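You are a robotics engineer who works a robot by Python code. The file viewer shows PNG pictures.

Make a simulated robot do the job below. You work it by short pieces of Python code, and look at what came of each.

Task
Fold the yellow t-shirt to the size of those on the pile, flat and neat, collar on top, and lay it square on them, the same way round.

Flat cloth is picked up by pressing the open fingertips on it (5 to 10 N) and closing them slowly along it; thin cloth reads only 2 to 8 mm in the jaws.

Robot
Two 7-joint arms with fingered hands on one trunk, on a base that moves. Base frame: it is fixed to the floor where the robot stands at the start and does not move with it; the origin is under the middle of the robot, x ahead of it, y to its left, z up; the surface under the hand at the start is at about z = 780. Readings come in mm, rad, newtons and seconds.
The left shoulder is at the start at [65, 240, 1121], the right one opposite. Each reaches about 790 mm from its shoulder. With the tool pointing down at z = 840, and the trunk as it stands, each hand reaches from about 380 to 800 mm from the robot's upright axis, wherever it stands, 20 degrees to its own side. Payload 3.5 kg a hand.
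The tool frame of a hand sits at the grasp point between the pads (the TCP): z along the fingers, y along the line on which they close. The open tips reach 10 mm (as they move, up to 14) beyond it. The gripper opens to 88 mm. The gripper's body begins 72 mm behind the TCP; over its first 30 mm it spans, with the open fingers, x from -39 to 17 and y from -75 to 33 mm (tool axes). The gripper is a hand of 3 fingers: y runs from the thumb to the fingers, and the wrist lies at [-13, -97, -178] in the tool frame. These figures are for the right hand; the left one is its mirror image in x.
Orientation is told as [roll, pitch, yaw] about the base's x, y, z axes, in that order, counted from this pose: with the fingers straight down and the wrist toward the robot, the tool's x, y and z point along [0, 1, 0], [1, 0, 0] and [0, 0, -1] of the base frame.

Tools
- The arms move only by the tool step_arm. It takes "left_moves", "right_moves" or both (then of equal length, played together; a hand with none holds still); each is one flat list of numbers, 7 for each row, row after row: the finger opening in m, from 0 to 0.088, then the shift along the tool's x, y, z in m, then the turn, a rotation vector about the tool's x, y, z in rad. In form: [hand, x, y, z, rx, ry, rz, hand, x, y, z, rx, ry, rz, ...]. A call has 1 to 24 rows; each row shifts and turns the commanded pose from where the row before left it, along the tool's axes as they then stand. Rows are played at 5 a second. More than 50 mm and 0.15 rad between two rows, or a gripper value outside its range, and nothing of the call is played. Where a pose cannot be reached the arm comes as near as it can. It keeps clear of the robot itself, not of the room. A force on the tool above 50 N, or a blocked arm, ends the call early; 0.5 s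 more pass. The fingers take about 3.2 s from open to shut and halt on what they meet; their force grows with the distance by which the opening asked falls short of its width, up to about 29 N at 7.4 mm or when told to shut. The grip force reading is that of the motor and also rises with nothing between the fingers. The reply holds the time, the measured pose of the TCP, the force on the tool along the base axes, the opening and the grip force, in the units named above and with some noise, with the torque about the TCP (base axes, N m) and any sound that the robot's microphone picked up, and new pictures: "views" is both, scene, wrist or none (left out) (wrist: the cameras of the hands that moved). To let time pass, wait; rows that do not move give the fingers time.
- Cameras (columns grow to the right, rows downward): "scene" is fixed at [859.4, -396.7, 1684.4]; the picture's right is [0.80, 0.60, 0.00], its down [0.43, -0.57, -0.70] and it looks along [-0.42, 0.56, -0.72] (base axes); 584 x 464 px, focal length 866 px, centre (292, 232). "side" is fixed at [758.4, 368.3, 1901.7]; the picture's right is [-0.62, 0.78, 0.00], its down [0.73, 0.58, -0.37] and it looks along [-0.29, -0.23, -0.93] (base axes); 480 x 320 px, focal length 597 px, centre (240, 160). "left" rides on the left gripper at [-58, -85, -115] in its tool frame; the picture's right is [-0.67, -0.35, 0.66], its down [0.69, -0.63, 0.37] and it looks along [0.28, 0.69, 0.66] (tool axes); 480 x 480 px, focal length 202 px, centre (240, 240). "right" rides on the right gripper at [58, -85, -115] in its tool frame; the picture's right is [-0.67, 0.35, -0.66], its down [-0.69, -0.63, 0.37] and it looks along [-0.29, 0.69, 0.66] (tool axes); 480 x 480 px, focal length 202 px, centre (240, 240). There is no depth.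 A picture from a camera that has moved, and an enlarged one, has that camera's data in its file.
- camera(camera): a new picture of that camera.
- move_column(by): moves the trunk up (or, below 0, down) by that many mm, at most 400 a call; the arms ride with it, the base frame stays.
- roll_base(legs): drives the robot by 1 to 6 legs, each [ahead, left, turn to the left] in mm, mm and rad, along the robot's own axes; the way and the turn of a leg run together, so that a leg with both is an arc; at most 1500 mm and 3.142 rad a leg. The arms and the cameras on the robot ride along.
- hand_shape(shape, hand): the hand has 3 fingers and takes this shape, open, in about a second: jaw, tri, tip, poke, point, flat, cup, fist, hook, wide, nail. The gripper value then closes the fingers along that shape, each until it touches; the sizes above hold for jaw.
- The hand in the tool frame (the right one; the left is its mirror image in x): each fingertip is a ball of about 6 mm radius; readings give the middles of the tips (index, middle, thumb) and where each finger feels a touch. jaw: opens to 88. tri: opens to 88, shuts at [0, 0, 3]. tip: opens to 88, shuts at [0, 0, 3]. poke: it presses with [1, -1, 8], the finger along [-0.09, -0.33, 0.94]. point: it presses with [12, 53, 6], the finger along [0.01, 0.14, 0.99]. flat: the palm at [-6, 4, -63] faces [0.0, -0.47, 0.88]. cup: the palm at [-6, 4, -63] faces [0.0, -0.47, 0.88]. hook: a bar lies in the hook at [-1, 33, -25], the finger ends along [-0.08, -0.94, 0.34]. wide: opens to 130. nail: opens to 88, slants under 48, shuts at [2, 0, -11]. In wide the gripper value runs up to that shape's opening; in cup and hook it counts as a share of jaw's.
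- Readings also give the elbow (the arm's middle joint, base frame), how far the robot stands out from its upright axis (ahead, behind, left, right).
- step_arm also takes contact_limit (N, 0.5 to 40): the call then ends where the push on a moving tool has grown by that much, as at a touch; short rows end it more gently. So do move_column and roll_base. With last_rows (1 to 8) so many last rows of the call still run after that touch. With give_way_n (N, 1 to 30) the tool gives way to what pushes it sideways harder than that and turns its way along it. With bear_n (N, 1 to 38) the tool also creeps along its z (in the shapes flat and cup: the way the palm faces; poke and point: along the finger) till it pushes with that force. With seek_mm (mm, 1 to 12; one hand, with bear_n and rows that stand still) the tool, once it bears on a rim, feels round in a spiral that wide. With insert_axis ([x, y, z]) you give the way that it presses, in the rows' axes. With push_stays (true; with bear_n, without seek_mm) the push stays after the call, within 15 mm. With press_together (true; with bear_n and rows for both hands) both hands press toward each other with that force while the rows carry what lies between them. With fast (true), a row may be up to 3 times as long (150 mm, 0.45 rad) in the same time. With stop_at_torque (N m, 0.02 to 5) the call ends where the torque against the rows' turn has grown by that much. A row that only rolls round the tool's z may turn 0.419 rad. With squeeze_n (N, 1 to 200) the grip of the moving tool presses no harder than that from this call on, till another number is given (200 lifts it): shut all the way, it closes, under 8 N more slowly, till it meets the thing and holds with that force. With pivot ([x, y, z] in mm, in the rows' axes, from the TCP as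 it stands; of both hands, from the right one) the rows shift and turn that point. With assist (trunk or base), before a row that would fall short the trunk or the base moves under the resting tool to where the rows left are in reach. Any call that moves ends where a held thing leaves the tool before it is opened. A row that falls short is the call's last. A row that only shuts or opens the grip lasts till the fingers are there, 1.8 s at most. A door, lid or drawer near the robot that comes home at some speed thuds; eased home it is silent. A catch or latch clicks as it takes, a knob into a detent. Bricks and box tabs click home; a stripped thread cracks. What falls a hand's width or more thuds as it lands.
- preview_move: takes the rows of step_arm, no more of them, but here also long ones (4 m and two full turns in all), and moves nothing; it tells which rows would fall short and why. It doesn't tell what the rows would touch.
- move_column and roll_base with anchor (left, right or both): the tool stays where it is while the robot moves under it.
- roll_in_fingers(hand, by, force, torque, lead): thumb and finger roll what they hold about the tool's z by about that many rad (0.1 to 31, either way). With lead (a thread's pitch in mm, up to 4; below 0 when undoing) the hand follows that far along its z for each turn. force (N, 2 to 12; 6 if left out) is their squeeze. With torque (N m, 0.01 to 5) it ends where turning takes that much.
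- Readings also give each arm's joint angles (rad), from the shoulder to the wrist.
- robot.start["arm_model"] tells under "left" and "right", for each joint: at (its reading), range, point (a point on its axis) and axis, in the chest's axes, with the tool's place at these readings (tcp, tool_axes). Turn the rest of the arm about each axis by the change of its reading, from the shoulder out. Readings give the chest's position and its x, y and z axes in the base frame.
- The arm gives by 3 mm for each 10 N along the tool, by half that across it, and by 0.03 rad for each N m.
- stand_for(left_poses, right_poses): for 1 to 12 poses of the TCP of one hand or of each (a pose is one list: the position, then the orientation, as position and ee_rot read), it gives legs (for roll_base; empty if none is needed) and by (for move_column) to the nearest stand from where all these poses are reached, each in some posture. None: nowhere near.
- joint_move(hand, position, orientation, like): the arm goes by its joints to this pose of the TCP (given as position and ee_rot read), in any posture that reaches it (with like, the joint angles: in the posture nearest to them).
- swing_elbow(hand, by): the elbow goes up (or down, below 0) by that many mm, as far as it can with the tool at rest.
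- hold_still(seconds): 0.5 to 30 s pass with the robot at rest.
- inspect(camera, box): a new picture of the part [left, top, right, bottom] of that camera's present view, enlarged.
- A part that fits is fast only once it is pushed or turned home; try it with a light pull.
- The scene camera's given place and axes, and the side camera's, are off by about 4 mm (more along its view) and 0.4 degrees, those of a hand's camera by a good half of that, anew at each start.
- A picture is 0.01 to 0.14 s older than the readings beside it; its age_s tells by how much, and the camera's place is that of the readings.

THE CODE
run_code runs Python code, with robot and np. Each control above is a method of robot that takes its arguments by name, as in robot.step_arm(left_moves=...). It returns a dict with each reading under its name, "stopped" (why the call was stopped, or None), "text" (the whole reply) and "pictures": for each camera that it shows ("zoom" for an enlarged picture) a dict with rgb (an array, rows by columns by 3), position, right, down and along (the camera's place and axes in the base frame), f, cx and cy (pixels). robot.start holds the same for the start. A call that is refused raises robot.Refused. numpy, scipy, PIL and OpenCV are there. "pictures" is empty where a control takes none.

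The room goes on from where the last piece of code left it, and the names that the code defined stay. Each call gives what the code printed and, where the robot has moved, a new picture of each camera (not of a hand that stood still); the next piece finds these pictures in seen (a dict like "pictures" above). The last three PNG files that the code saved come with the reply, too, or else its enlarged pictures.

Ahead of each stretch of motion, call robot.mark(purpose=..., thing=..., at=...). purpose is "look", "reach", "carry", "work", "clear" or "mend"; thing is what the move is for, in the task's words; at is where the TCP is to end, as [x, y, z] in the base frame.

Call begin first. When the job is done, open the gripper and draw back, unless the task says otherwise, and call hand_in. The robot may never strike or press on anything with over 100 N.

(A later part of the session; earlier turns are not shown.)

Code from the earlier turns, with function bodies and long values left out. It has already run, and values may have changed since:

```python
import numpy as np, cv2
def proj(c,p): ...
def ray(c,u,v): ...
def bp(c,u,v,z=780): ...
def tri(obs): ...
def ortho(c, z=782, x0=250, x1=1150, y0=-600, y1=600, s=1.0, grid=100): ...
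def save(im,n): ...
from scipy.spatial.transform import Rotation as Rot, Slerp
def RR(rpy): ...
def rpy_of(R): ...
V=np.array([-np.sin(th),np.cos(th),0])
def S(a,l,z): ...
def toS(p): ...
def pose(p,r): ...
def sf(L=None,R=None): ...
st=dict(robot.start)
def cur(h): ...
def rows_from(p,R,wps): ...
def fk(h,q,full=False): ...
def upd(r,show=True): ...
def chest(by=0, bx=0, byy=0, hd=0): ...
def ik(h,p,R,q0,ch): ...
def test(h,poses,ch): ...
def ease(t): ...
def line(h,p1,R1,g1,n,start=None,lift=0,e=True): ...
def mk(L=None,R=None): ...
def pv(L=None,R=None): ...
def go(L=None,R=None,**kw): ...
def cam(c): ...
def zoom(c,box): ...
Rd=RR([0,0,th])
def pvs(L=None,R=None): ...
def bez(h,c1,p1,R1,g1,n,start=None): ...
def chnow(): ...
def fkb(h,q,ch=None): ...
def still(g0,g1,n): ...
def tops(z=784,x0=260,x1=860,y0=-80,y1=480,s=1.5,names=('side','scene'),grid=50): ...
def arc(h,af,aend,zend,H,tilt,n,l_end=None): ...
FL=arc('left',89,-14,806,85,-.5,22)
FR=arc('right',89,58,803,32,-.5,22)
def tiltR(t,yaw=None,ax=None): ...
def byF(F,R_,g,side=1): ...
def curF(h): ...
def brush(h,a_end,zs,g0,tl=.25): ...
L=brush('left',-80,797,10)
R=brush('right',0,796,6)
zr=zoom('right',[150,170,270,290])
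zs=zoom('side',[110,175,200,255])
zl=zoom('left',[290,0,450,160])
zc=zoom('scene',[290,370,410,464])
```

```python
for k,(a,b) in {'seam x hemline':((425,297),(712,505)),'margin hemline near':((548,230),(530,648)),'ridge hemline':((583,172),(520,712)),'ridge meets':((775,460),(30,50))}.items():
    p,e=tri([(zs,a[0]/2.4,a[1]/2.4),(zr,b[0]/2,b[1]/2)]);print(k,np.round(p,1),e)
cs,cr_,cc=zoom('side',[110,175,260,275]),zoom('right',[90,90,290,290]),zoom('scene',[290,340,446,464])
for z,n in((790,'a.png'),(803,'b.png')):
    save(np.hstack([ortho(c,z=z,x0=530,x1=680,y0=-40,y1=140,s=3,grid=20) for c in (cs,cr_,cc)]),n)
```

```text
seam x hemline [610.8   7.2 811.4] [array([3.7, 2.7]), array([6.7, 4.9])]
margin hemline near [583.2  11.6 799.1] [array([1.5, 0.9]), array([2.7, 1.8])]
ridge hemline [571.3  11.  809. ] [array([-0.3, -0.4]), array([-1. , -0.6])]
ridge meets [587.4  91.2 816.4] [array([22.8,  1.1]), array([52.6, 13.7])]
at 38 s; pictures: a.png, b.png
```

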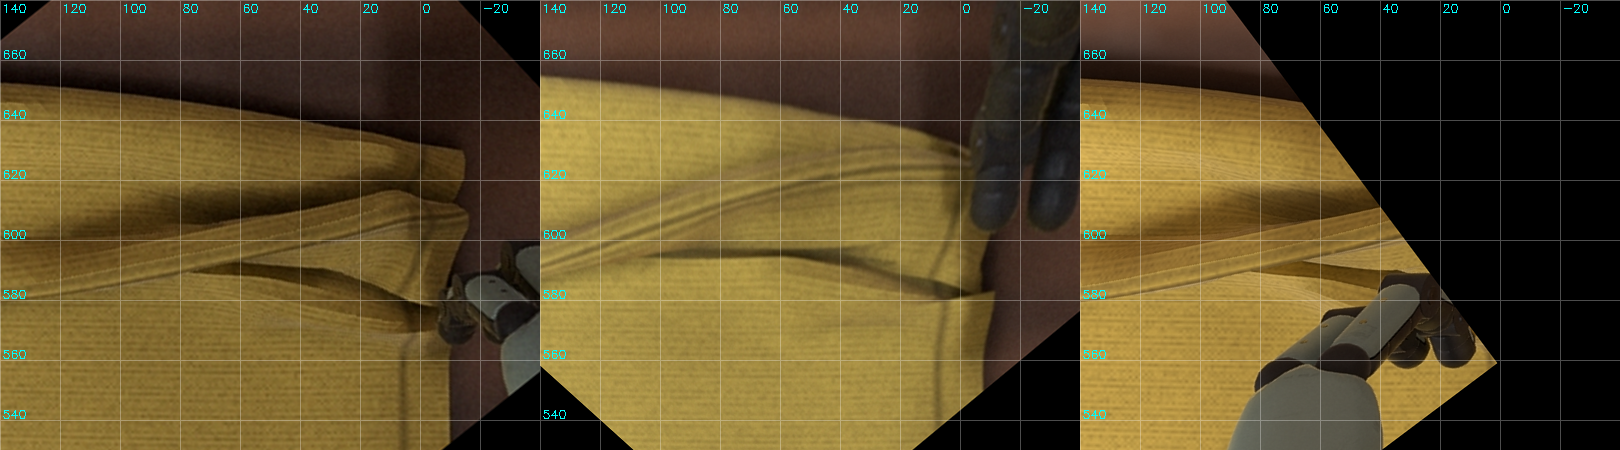

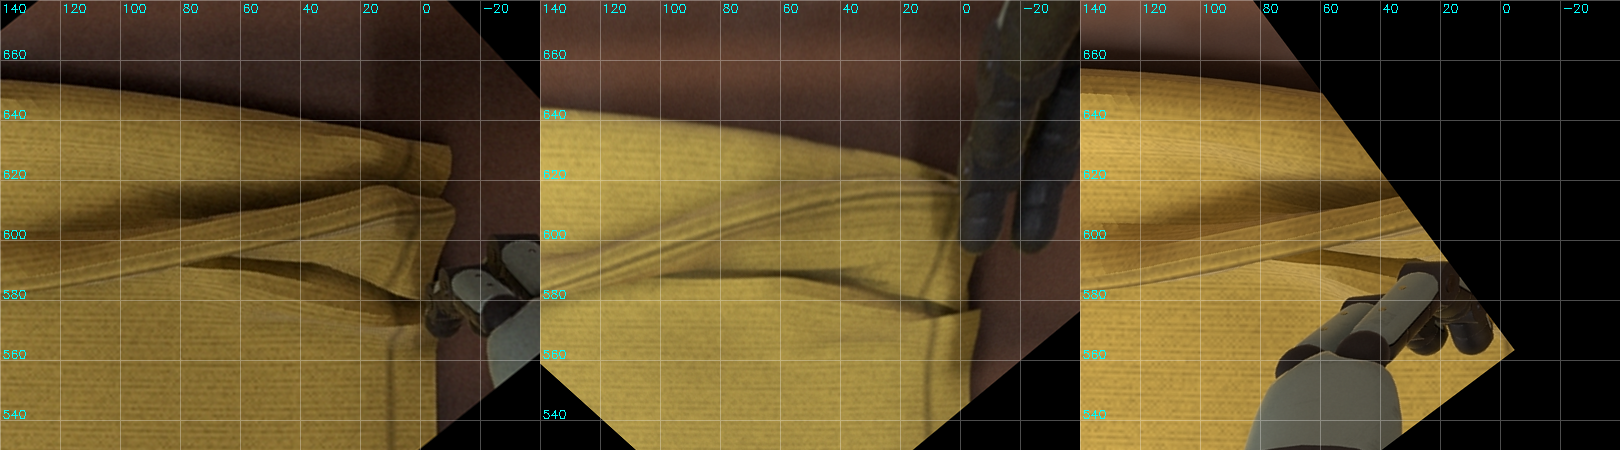

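```python
Rm=tiltR(.38)
robot.mark(purpose='mend',thing='yellow t-shirt (slide the dragged hem end back)',at=[650,28,803])
p1=byF([629,22,815],Rm,44)
W=bez('right',[590,18,850],p1[0],Rm,44,6)
W+=[byF([628,22,z],Rm,44) for z in (806,798,793,790)]
W+=[byF([628+44*ease(t),22+5*ease(t),790],Rm,44) for t in np.linspace(0,1,10)[1:]]
W+=[byF([673,27,794],Rm,44),byF([674,27,799],Rm,44)]
if pvs(None,W):
    go(None,W)
    save(tops(z=786,x0=300,x1=780),'a.png')
    zr=zoom('right',[150,190,290,330]);zs=zoom('side',[90,190,190,270])
    save(cv2.resize(zr['rgb'],None,fx=1.6,fy=1.6),'b.png');save(cv2.resize(zs['rgb'],None,fx=2,fy=2),'c.png')
```

```text
every row is in reach
stopped None t 42.2
left [456.8, 305.3, 850.5] [-0.003, 0.25, 0.058] F [1.3, 1.4, 1.6] gap 42.2 grip 0.0 elbow [210.0, 526.0, 1025.0]
right [649.6, 26.0, 812.0] [0.0, 0.38, 0.056] F [-1.2, 0.9, -0.4] gap 43.2 grip 0.1 elbow [417.0, -175.0, 1096.0]
at 42 s; pictures: scene, right, side, a.png, b.png, c.png
```

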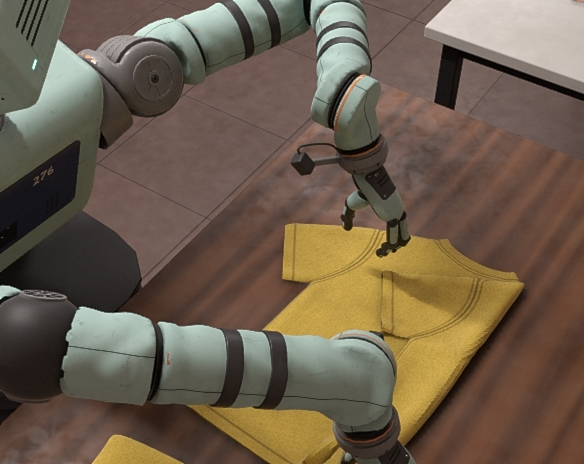

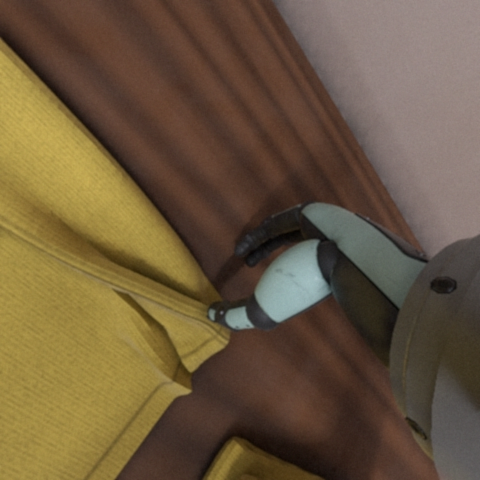

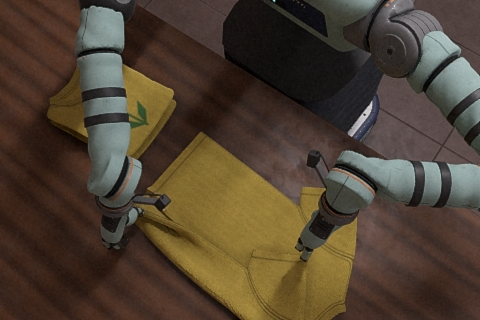

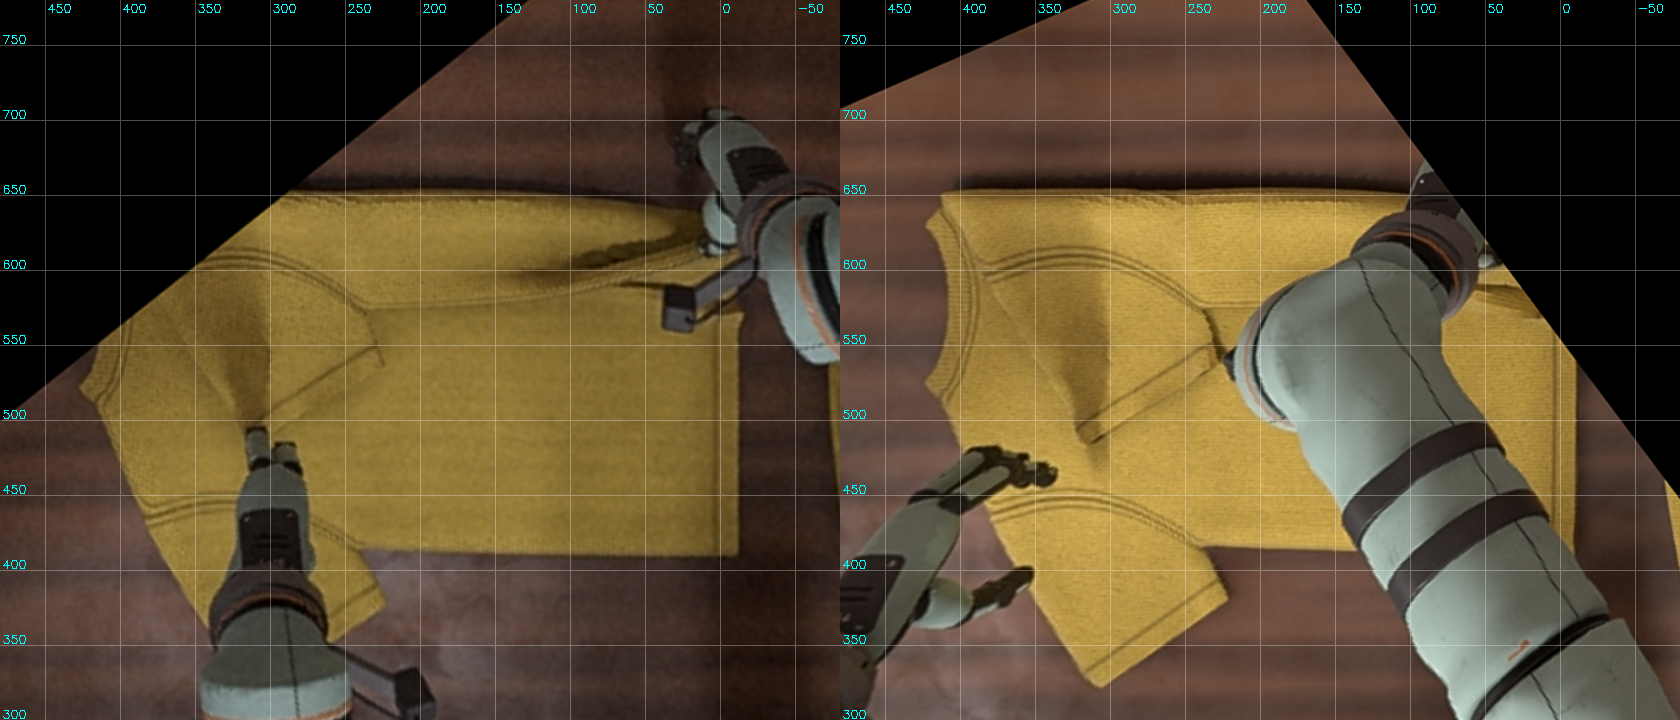

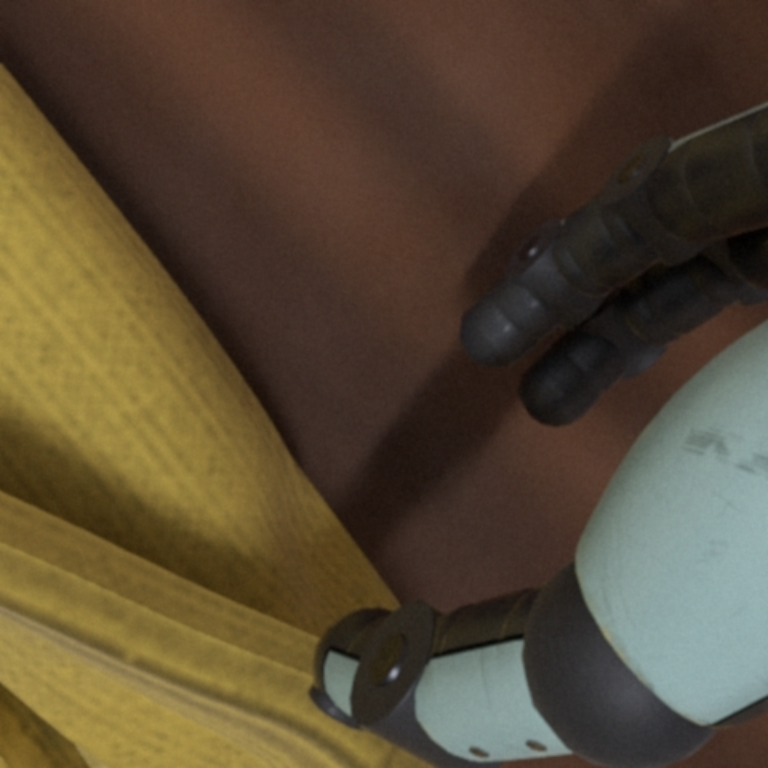

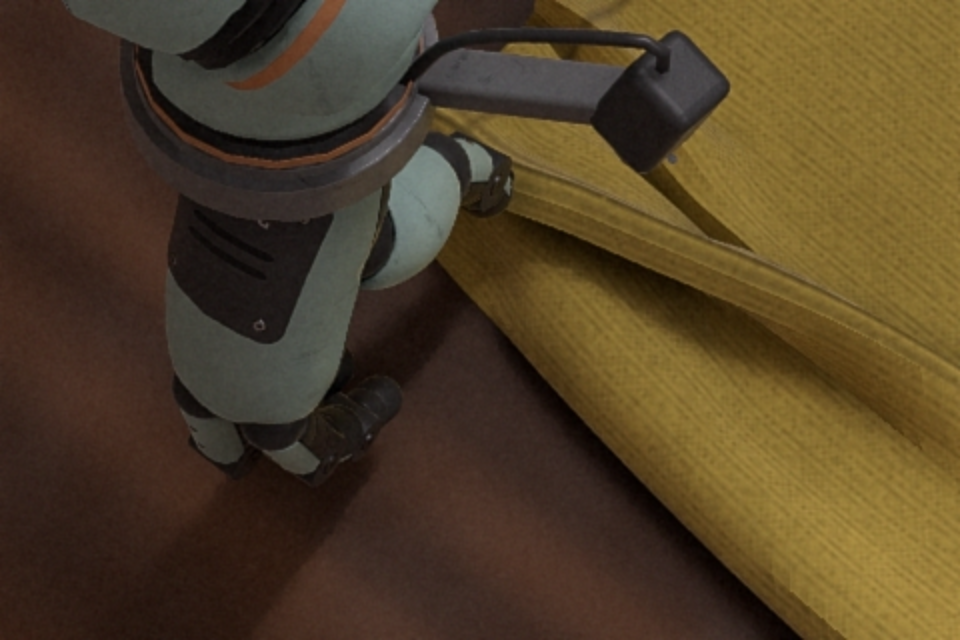

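```python
zl=zoom('left',[215,160,335,280]);zc=zoom('scene',[360,255,460,345]);zs=zoom('side',[240,215,330,290])
save(cv2.resize(zl['rgb'],None,fx=2,fy=2,interpolation=cv2.INTER_CUBIC),'a.png');save(cv2.resize(zc['rgb'],None,fx=2,fy=2,interpolation=cv2.INTER_CUBIC),'b.png');save(cv2.resize(zs['rgb'],None,fx=2,fy=2,interpolation=cv2.INTER_CUBIC),'c.png')
```

```text
at 42 s; pictures: a.png, b.png, c.png
```

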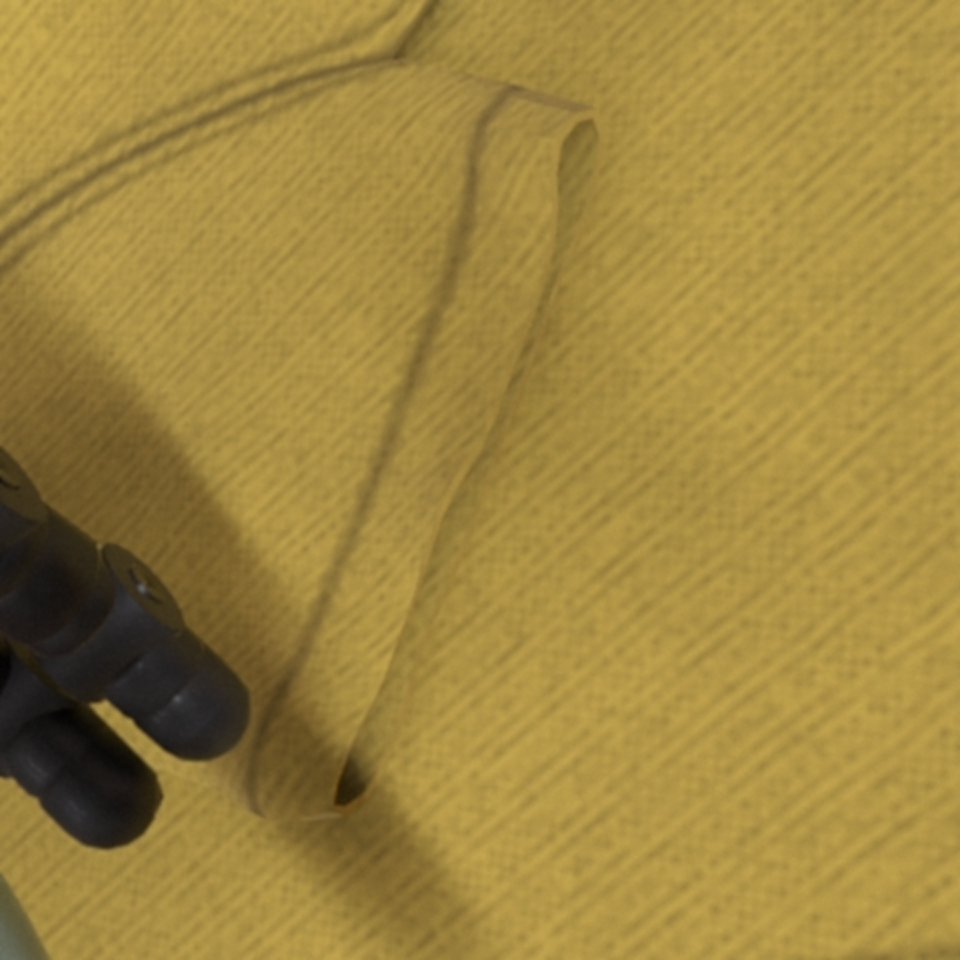

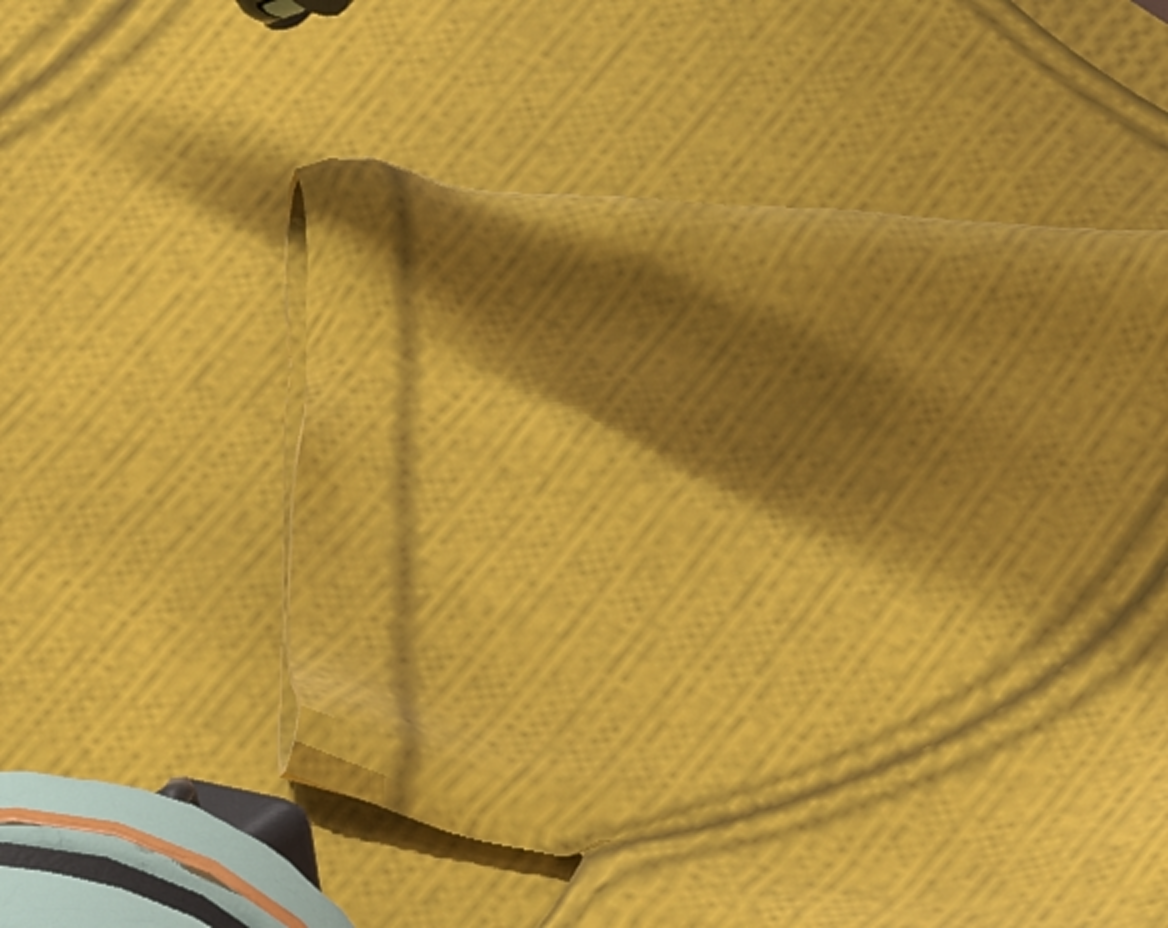

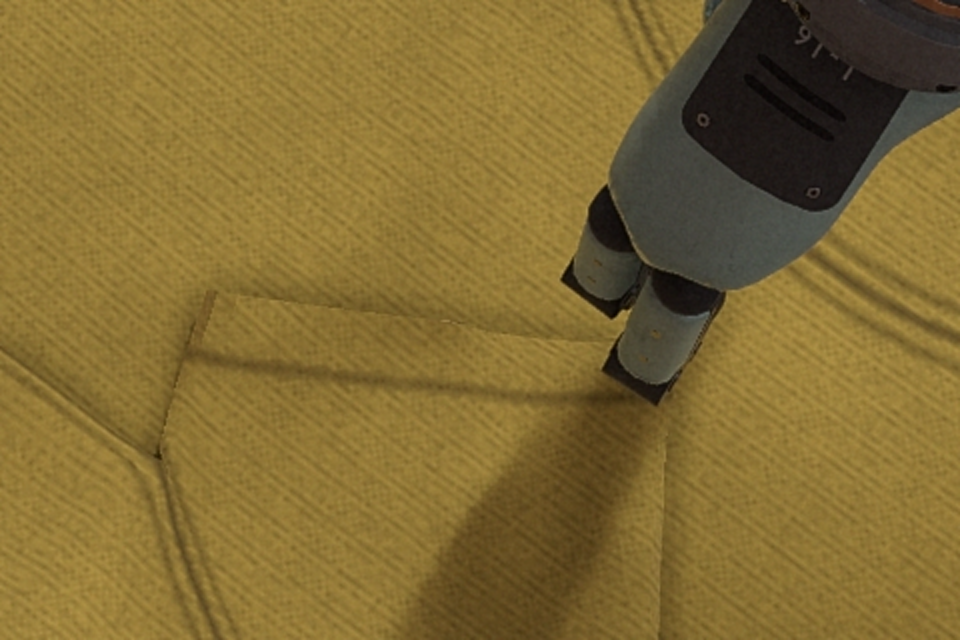

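```python
print('tip',tri([(zl,338/2,808/2),(zc,298/2,172/2)]))
print('low corner',tri([(zl,592/2,112/2),(zc,290/2,760/2),(zs,213/2,292/2)]))
print('pit',tri([(zl,398/2,58/2),(zc,580/2,855/2),(zs,160/2,457/2)]))
c1,c2,c3=cam('left'),cam('scene'),cam('side')
print('near tip',tri([(c1,385,453),(c2,286,224)]))
print('near low',tri([(c1,427,307),(c2,282,279),(c3,303,186)]))
print('near pit',tri([(c1,367,282),(c2,309,283),(c3,299,204)]))
```

```text
tip (array([485.83278733, 313.43738726, 791.22446513]), [array([ 9.7, -1.2]), array([ 7.8, -6.1])])
low corner (array([538.27378767, 227.50103095, 793.07079556]), [array([14.6, -7.6]), array([ 3.9, -6.3]), array([3. , 5.3])])
pit (array([573.41648986, 240.5391656 , 788.06351994]), [array([13.4, -7.7]), array([ 4. , -7.8]), array([3.2, 5.4])])
near tip (array([312.94611651, 318.82799034, 773.14369685]), [array([0.2, 0.2]), array([0.1, 0. ])])
near low (array([376.79672721, 224.65065791, 781.92911569]), [array([ 7.9, -0.1]), array([-0.2, -0.9]), array([0.4, 2.2])])
near pit (array([411.47487132, 241.66005238, 782.94643412]), [array([ 7.7, -2. ]), array([ 0.4, -1.5]), array([0.9, 2.2])])
at 42 s; pictures: none, as the robot has not moved
```

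```python
robot.mark(purpose='mend',thing='yellow t-shirt (take the far hem corner by its edge)',at=[607,20,806])
Rm=tiltR(.3)
W=[byF([664,26,805],tiltR(.36),42),byF([648,23,808],tiltR(.33),40),byF([635,21,806],Rm,38),byF([628,20,802],Rm,36),byF([625,20,801],Rm,34)]
go(None,W)
zr=zoom('right',[160,210,290,340]);zs=zoom('side',[100,175,200,255])
save(cv2.resize(zr['rgb'],None,fx=1.6,fy=1.6),'b.png');save(cv2.resize(zs['rgb'],None,fx=2,fy=2),'c.png');print(curF('right'))
```

```text
stopped None t 43.8
left [456.8, 304.8, 850.4] [-0.003, 0.251, 0.058] F [-0.1, 0.9, 1.8] gap 42.2 grip 0.1 elbow [210.0, 526.0, 1024.0]
right [603.8, 18.2, 810.7] [-0.004, 0.3, 0.058] F [0.5, 1.9, 0.5] gap 34.0 grip 0.1 elbow [406.0, -203.0, 1142.0]
[625.34478506  17.48631259 801.08436757]
at 44 s; pictures: scene, right, side, b.png, c.png
```

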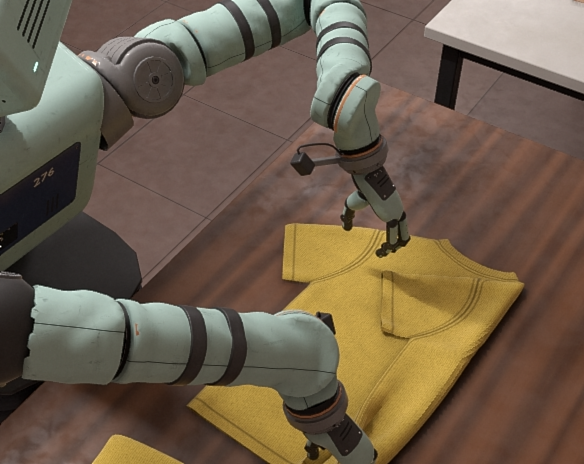

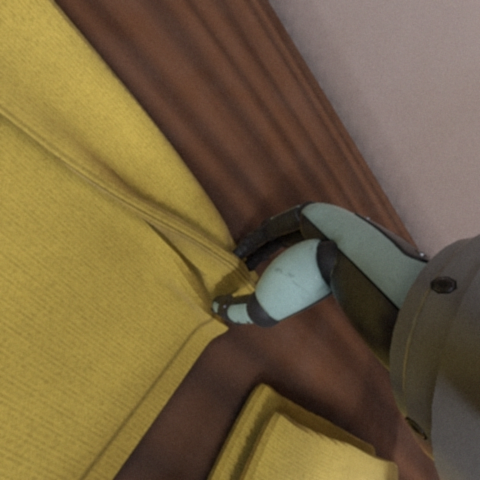

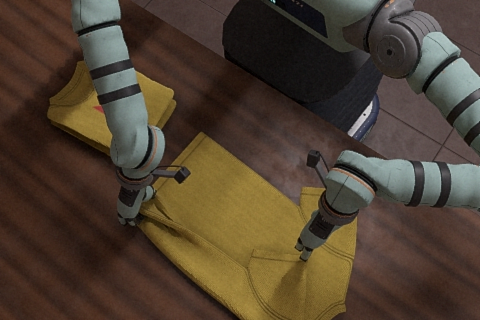

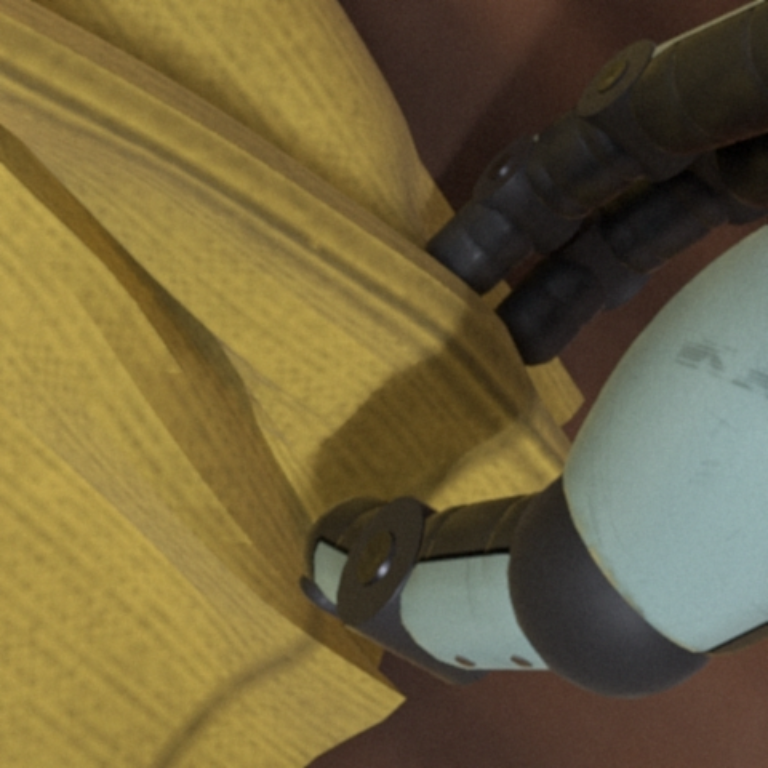

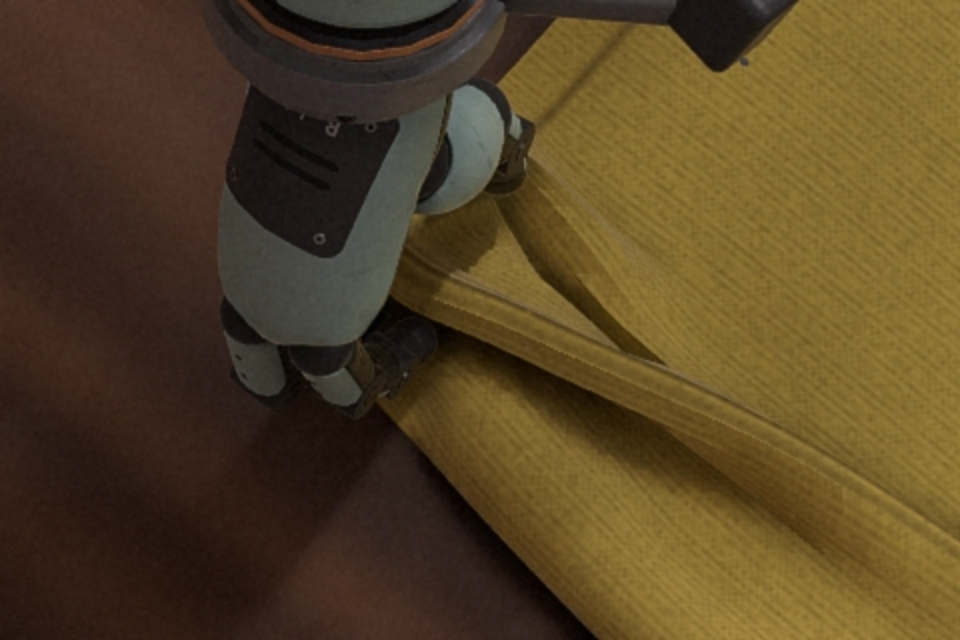

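```python
W=[byF([625-15*t,20,801-1*np.sin(np.pi*t)],Rm,34*(1-t)) for t in np.linspace(0,1,9)[1:]]
W+=[W[-1]]*2
go(None,W,squeeze_n=11);print(st['right_fingertips'])
p,R_=cur('right')
go(None,[(p+[2,0,6],R_,0),(p+[6,0,14],tiltR(.25),0),(p+[12,0,22],tiltR(.2),0)]);print(st['right_fingertips'])
zr=zoom('right',[140,200,300,360]);zs=zoom('side',[100,175,200,255])
save(cv2.resize(zr['rgb'],None,fx=1.6,fy=1.6),'b.png');save(cv2.resize(zs['rgb'],None,fx=2,fy=2),'c.png')
```

```text
stopped None t 47.2
left [456.7, 304.7, 850.5] [-0.003, 0.25, 0.058] F [-0.1, 0.9, 1.9] gap 42.2 grip 0.1 elbow [210.0, 526.0, 1024.0]
right [605.4, 19.8, 806.3] [-0.004, 0.3, 0.058] F [0.0, 2.3, 0.6] gap 7.1 grip 11.8 elbow [408.0, -201.0, 1138.0]
[[5.1, 7.2, 1.8], [-10.2, 6.9, 1.8], [1.0, -5.2, 1.6]]
stopped None t 48.3
left [456.6, 304.9, 850.4] [-0.003, 0.251, 0.058] F [0.0, 0.8, 1.9] gap 42.2 grip 0.0 elbow [210.0, 526.0, 1024.0]
right [617.5, 19.8, 827.9] [0.003, 0.204, 0.059] F [-1.8, 0.6, -0.8] gap 6.5 grip 11.4 elbow [401.0, -204.0, 1154.0]
[[5.1, 7.2, 1.8], [-10.2, 6.9, 1.8], [1.0, -5.2, 1.6]]
at 48 s; pictures: scene, right, side, b.png, c.png
```

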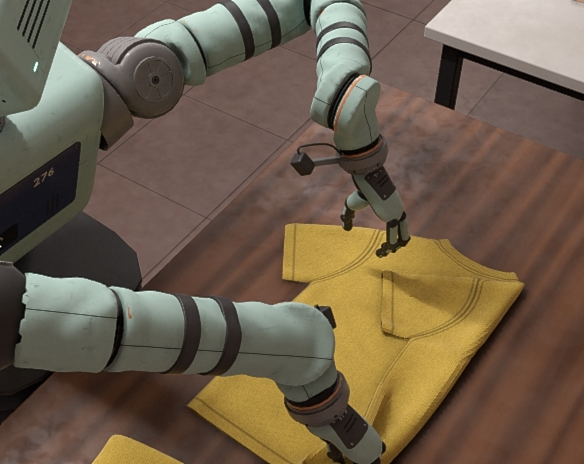

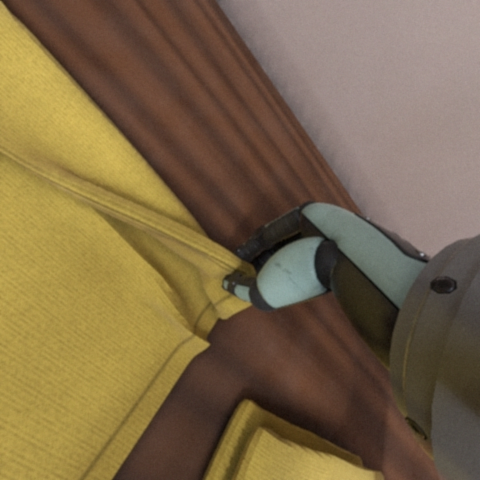

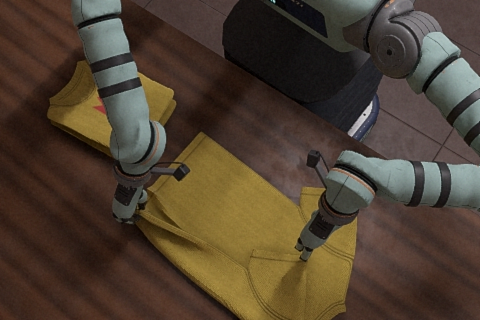

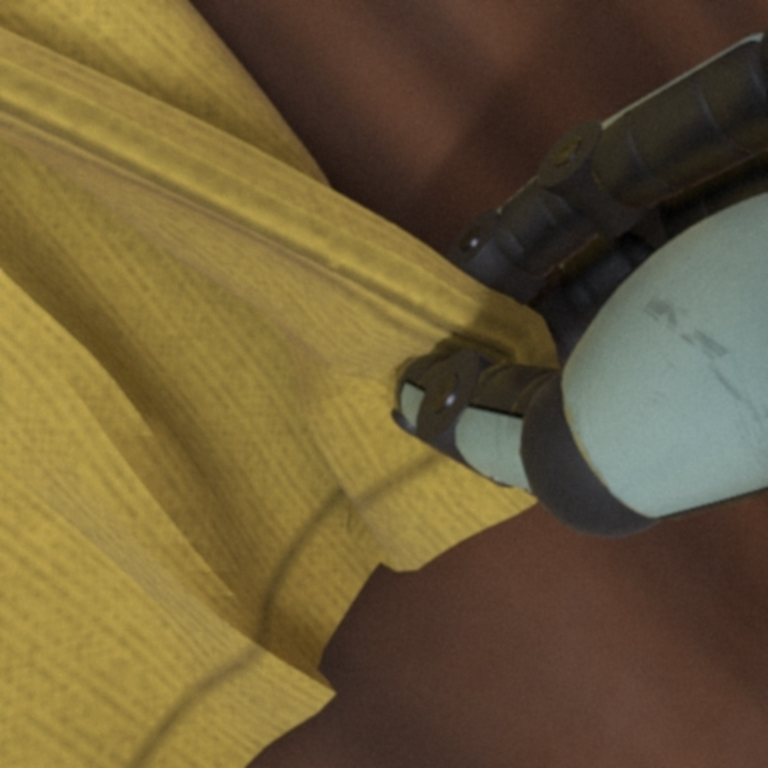

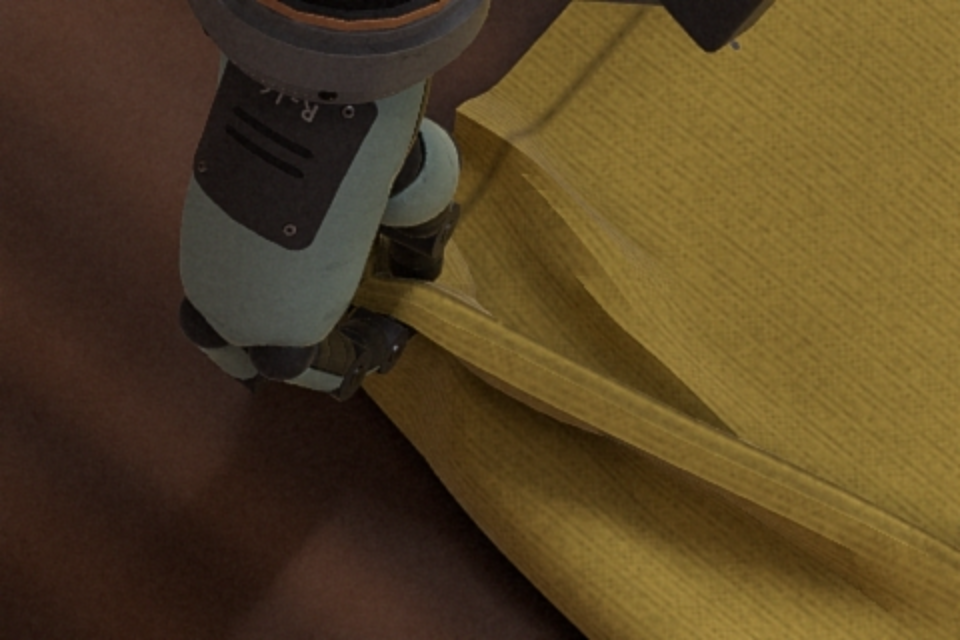

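```python
robot.mark(purpose='mend',thing='yellow t-shirt (slide the hem end back and pull its ridge flat)',at=[641,24,792])
Rm=tiltR(-.12)
W=[(np.array(p,float),tiltR(t),0) for p,t in (([615,20,829],.12),([609,19,824],.02),([603,19,815],-.07),([600,19,805],-.12),([599,19,797],-.12),([599,19,793],-.12))]
go(None,W)
p,R_=cur('right')
W=[(p,R_,0)]*4+[(p+np.array([43,5,0])*ease(t),R_,0) for t in np.linspace(0,1,11)[1:]]
go(None,W,bear_n=6)
save(tops(z=786,x0=300,x1=780),'a.png')
zr=zoom('right',[100,160,300,400]);zs=zoom('side',[90,165,210,265])
save(cv2.resize(zr['rgb'],None,fx=1.6,fy=1.6),'b.png');save(cv2.resize(zs['rgb'],None,fx=2,fy=2),'c.png')
```

```text
stopped None t 49.9
left [456.5, 304.6, 850.6] [-0.003, 0.25, 0.058] F [-0.6, 0.1, 1.0] gap 42.2 grip 0.1 elbow [210.0, 526.0, 1024.0]
right [599.0, 18.9, 793.3] [0.003, -0.127, 0.056] F [0.8, 1.1, 1.8] gap 6.5 grip 11.5 elbow [389.0, -177.0, 1171.0]
stopped None t 53.1
left [456.3, 304.8, 850.6] [-0.003, 0.25, 0.058] F [-0.5, 0.2, 1.0] gap 42.2 grip 0.0 elbow [211.0, 526.0, 1024.0]
right [641.3, 24.0, 791.7] [0.003, -0.126, 0.056] F [-1.1, 0.2, 3.9] gap 6.5 grip 10.8 elbow [398.0, -173.0, 1151.0]
at 53 s; pictures: scene, right, side, a.png, b.png, c.png
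```

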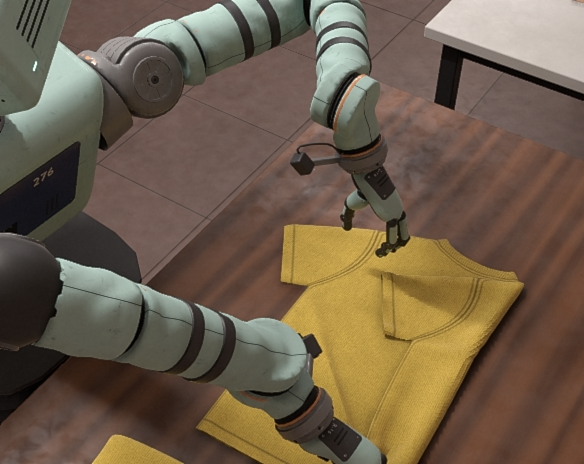

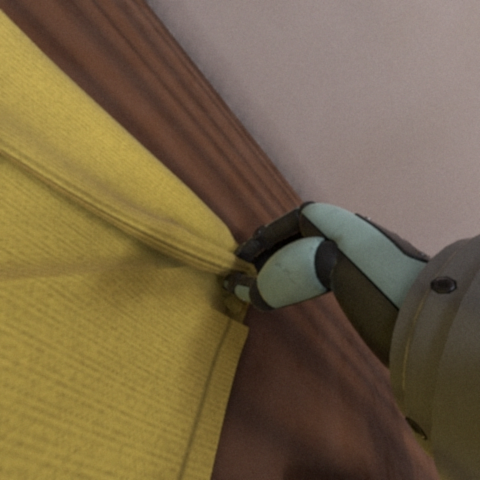

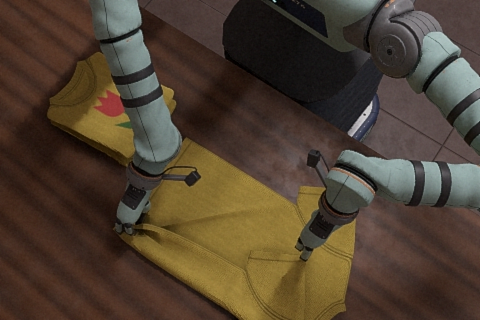

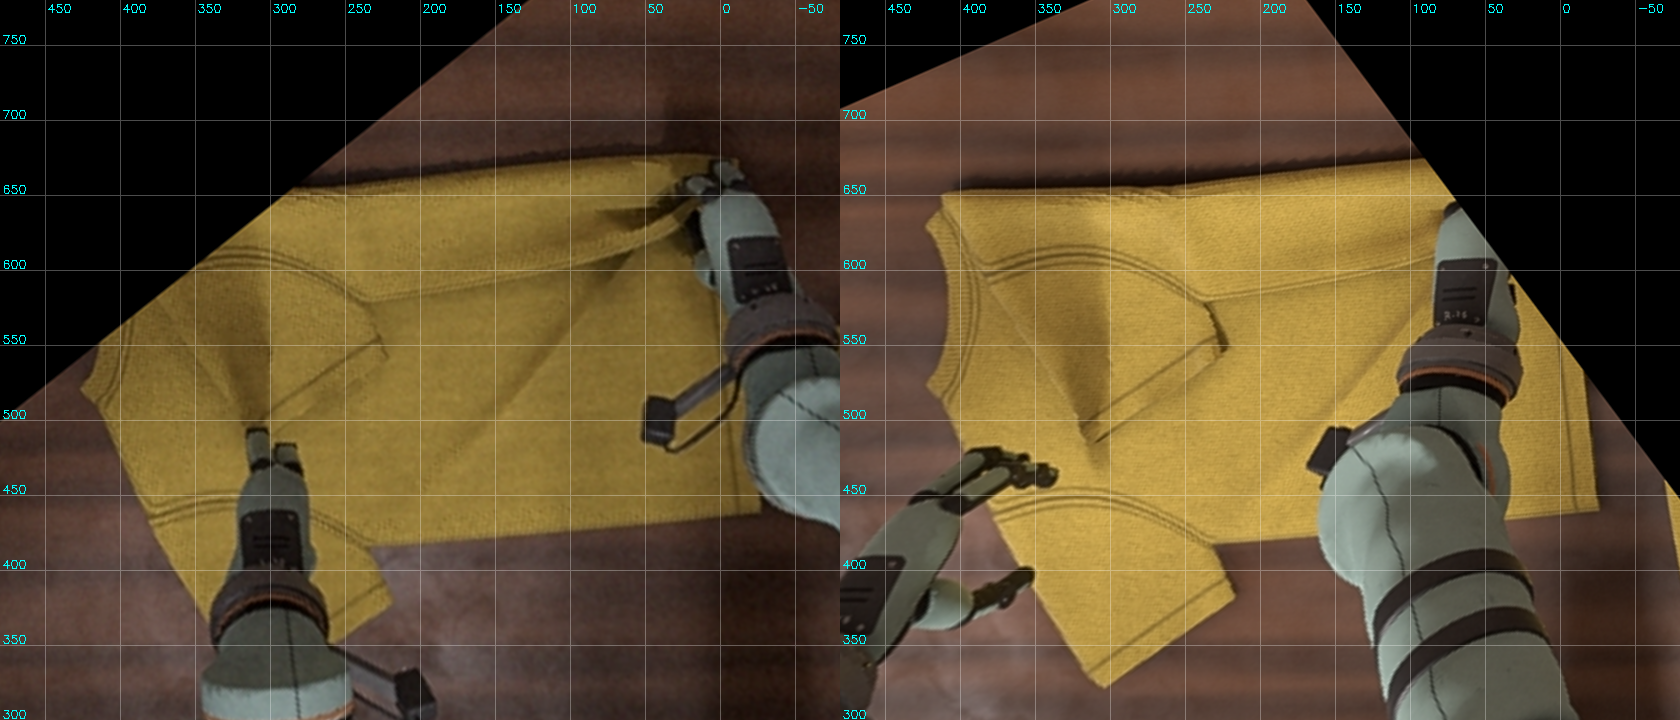

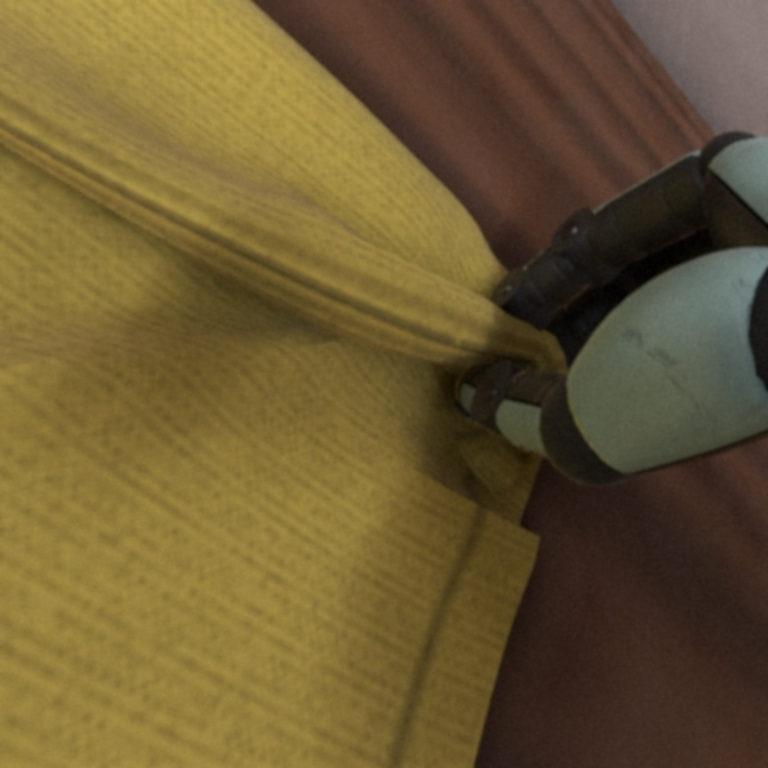

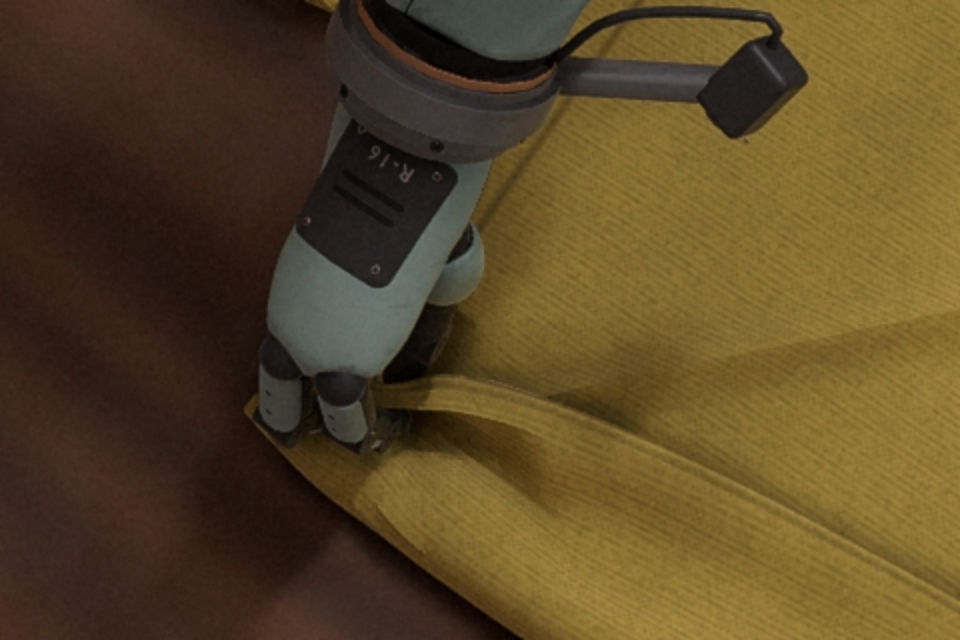

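```python
robot.mark(purpose='mend',thing='yellow t-shirt (lay the far hem corner flat)',at=[624,21,802])
W=[(np.array(p,float),tiltR(t),0) for p,t in (([642,24,800],-.14),([643,23,812],-.2),([641,22,821],-.28),([635,21,820],-.36),([629,21,812],-.44),([625,20,804],-.5),([624,20,801],-.5))]
go(None,W)
zr=zoom('right',[100,160,300,400]);zs=zoom('side',[90,165,210,265])
save(cv2.resize(zr['rgb'],None,fx=1.6,fy=1.6),'b.png');save(cv2.resize(zs['rgb'],None,fx=2,fy=2),'c.png');save(tops(z=786,x0=300,x1=780),'a.png')
```

```text
stopped None t 54.8
left [456.7, 304.8, 850.4] [-0.002, 0.25, 0.058] F [-0.2, 0.1, 1.7] gap 42.2 grip 0.0 elbow [210.0, 526.0, 1024.0]
right [624.6, 20.0, 799.0] [0.0, -0.497, 0.059] F [1.4, 1.3, 0.3] gap 6.5 grip 11.3 elbow [391.0, -149.0, 1153.0]
at 55 s; pictures: scene, right, side, b.png, c.png, a.png
```

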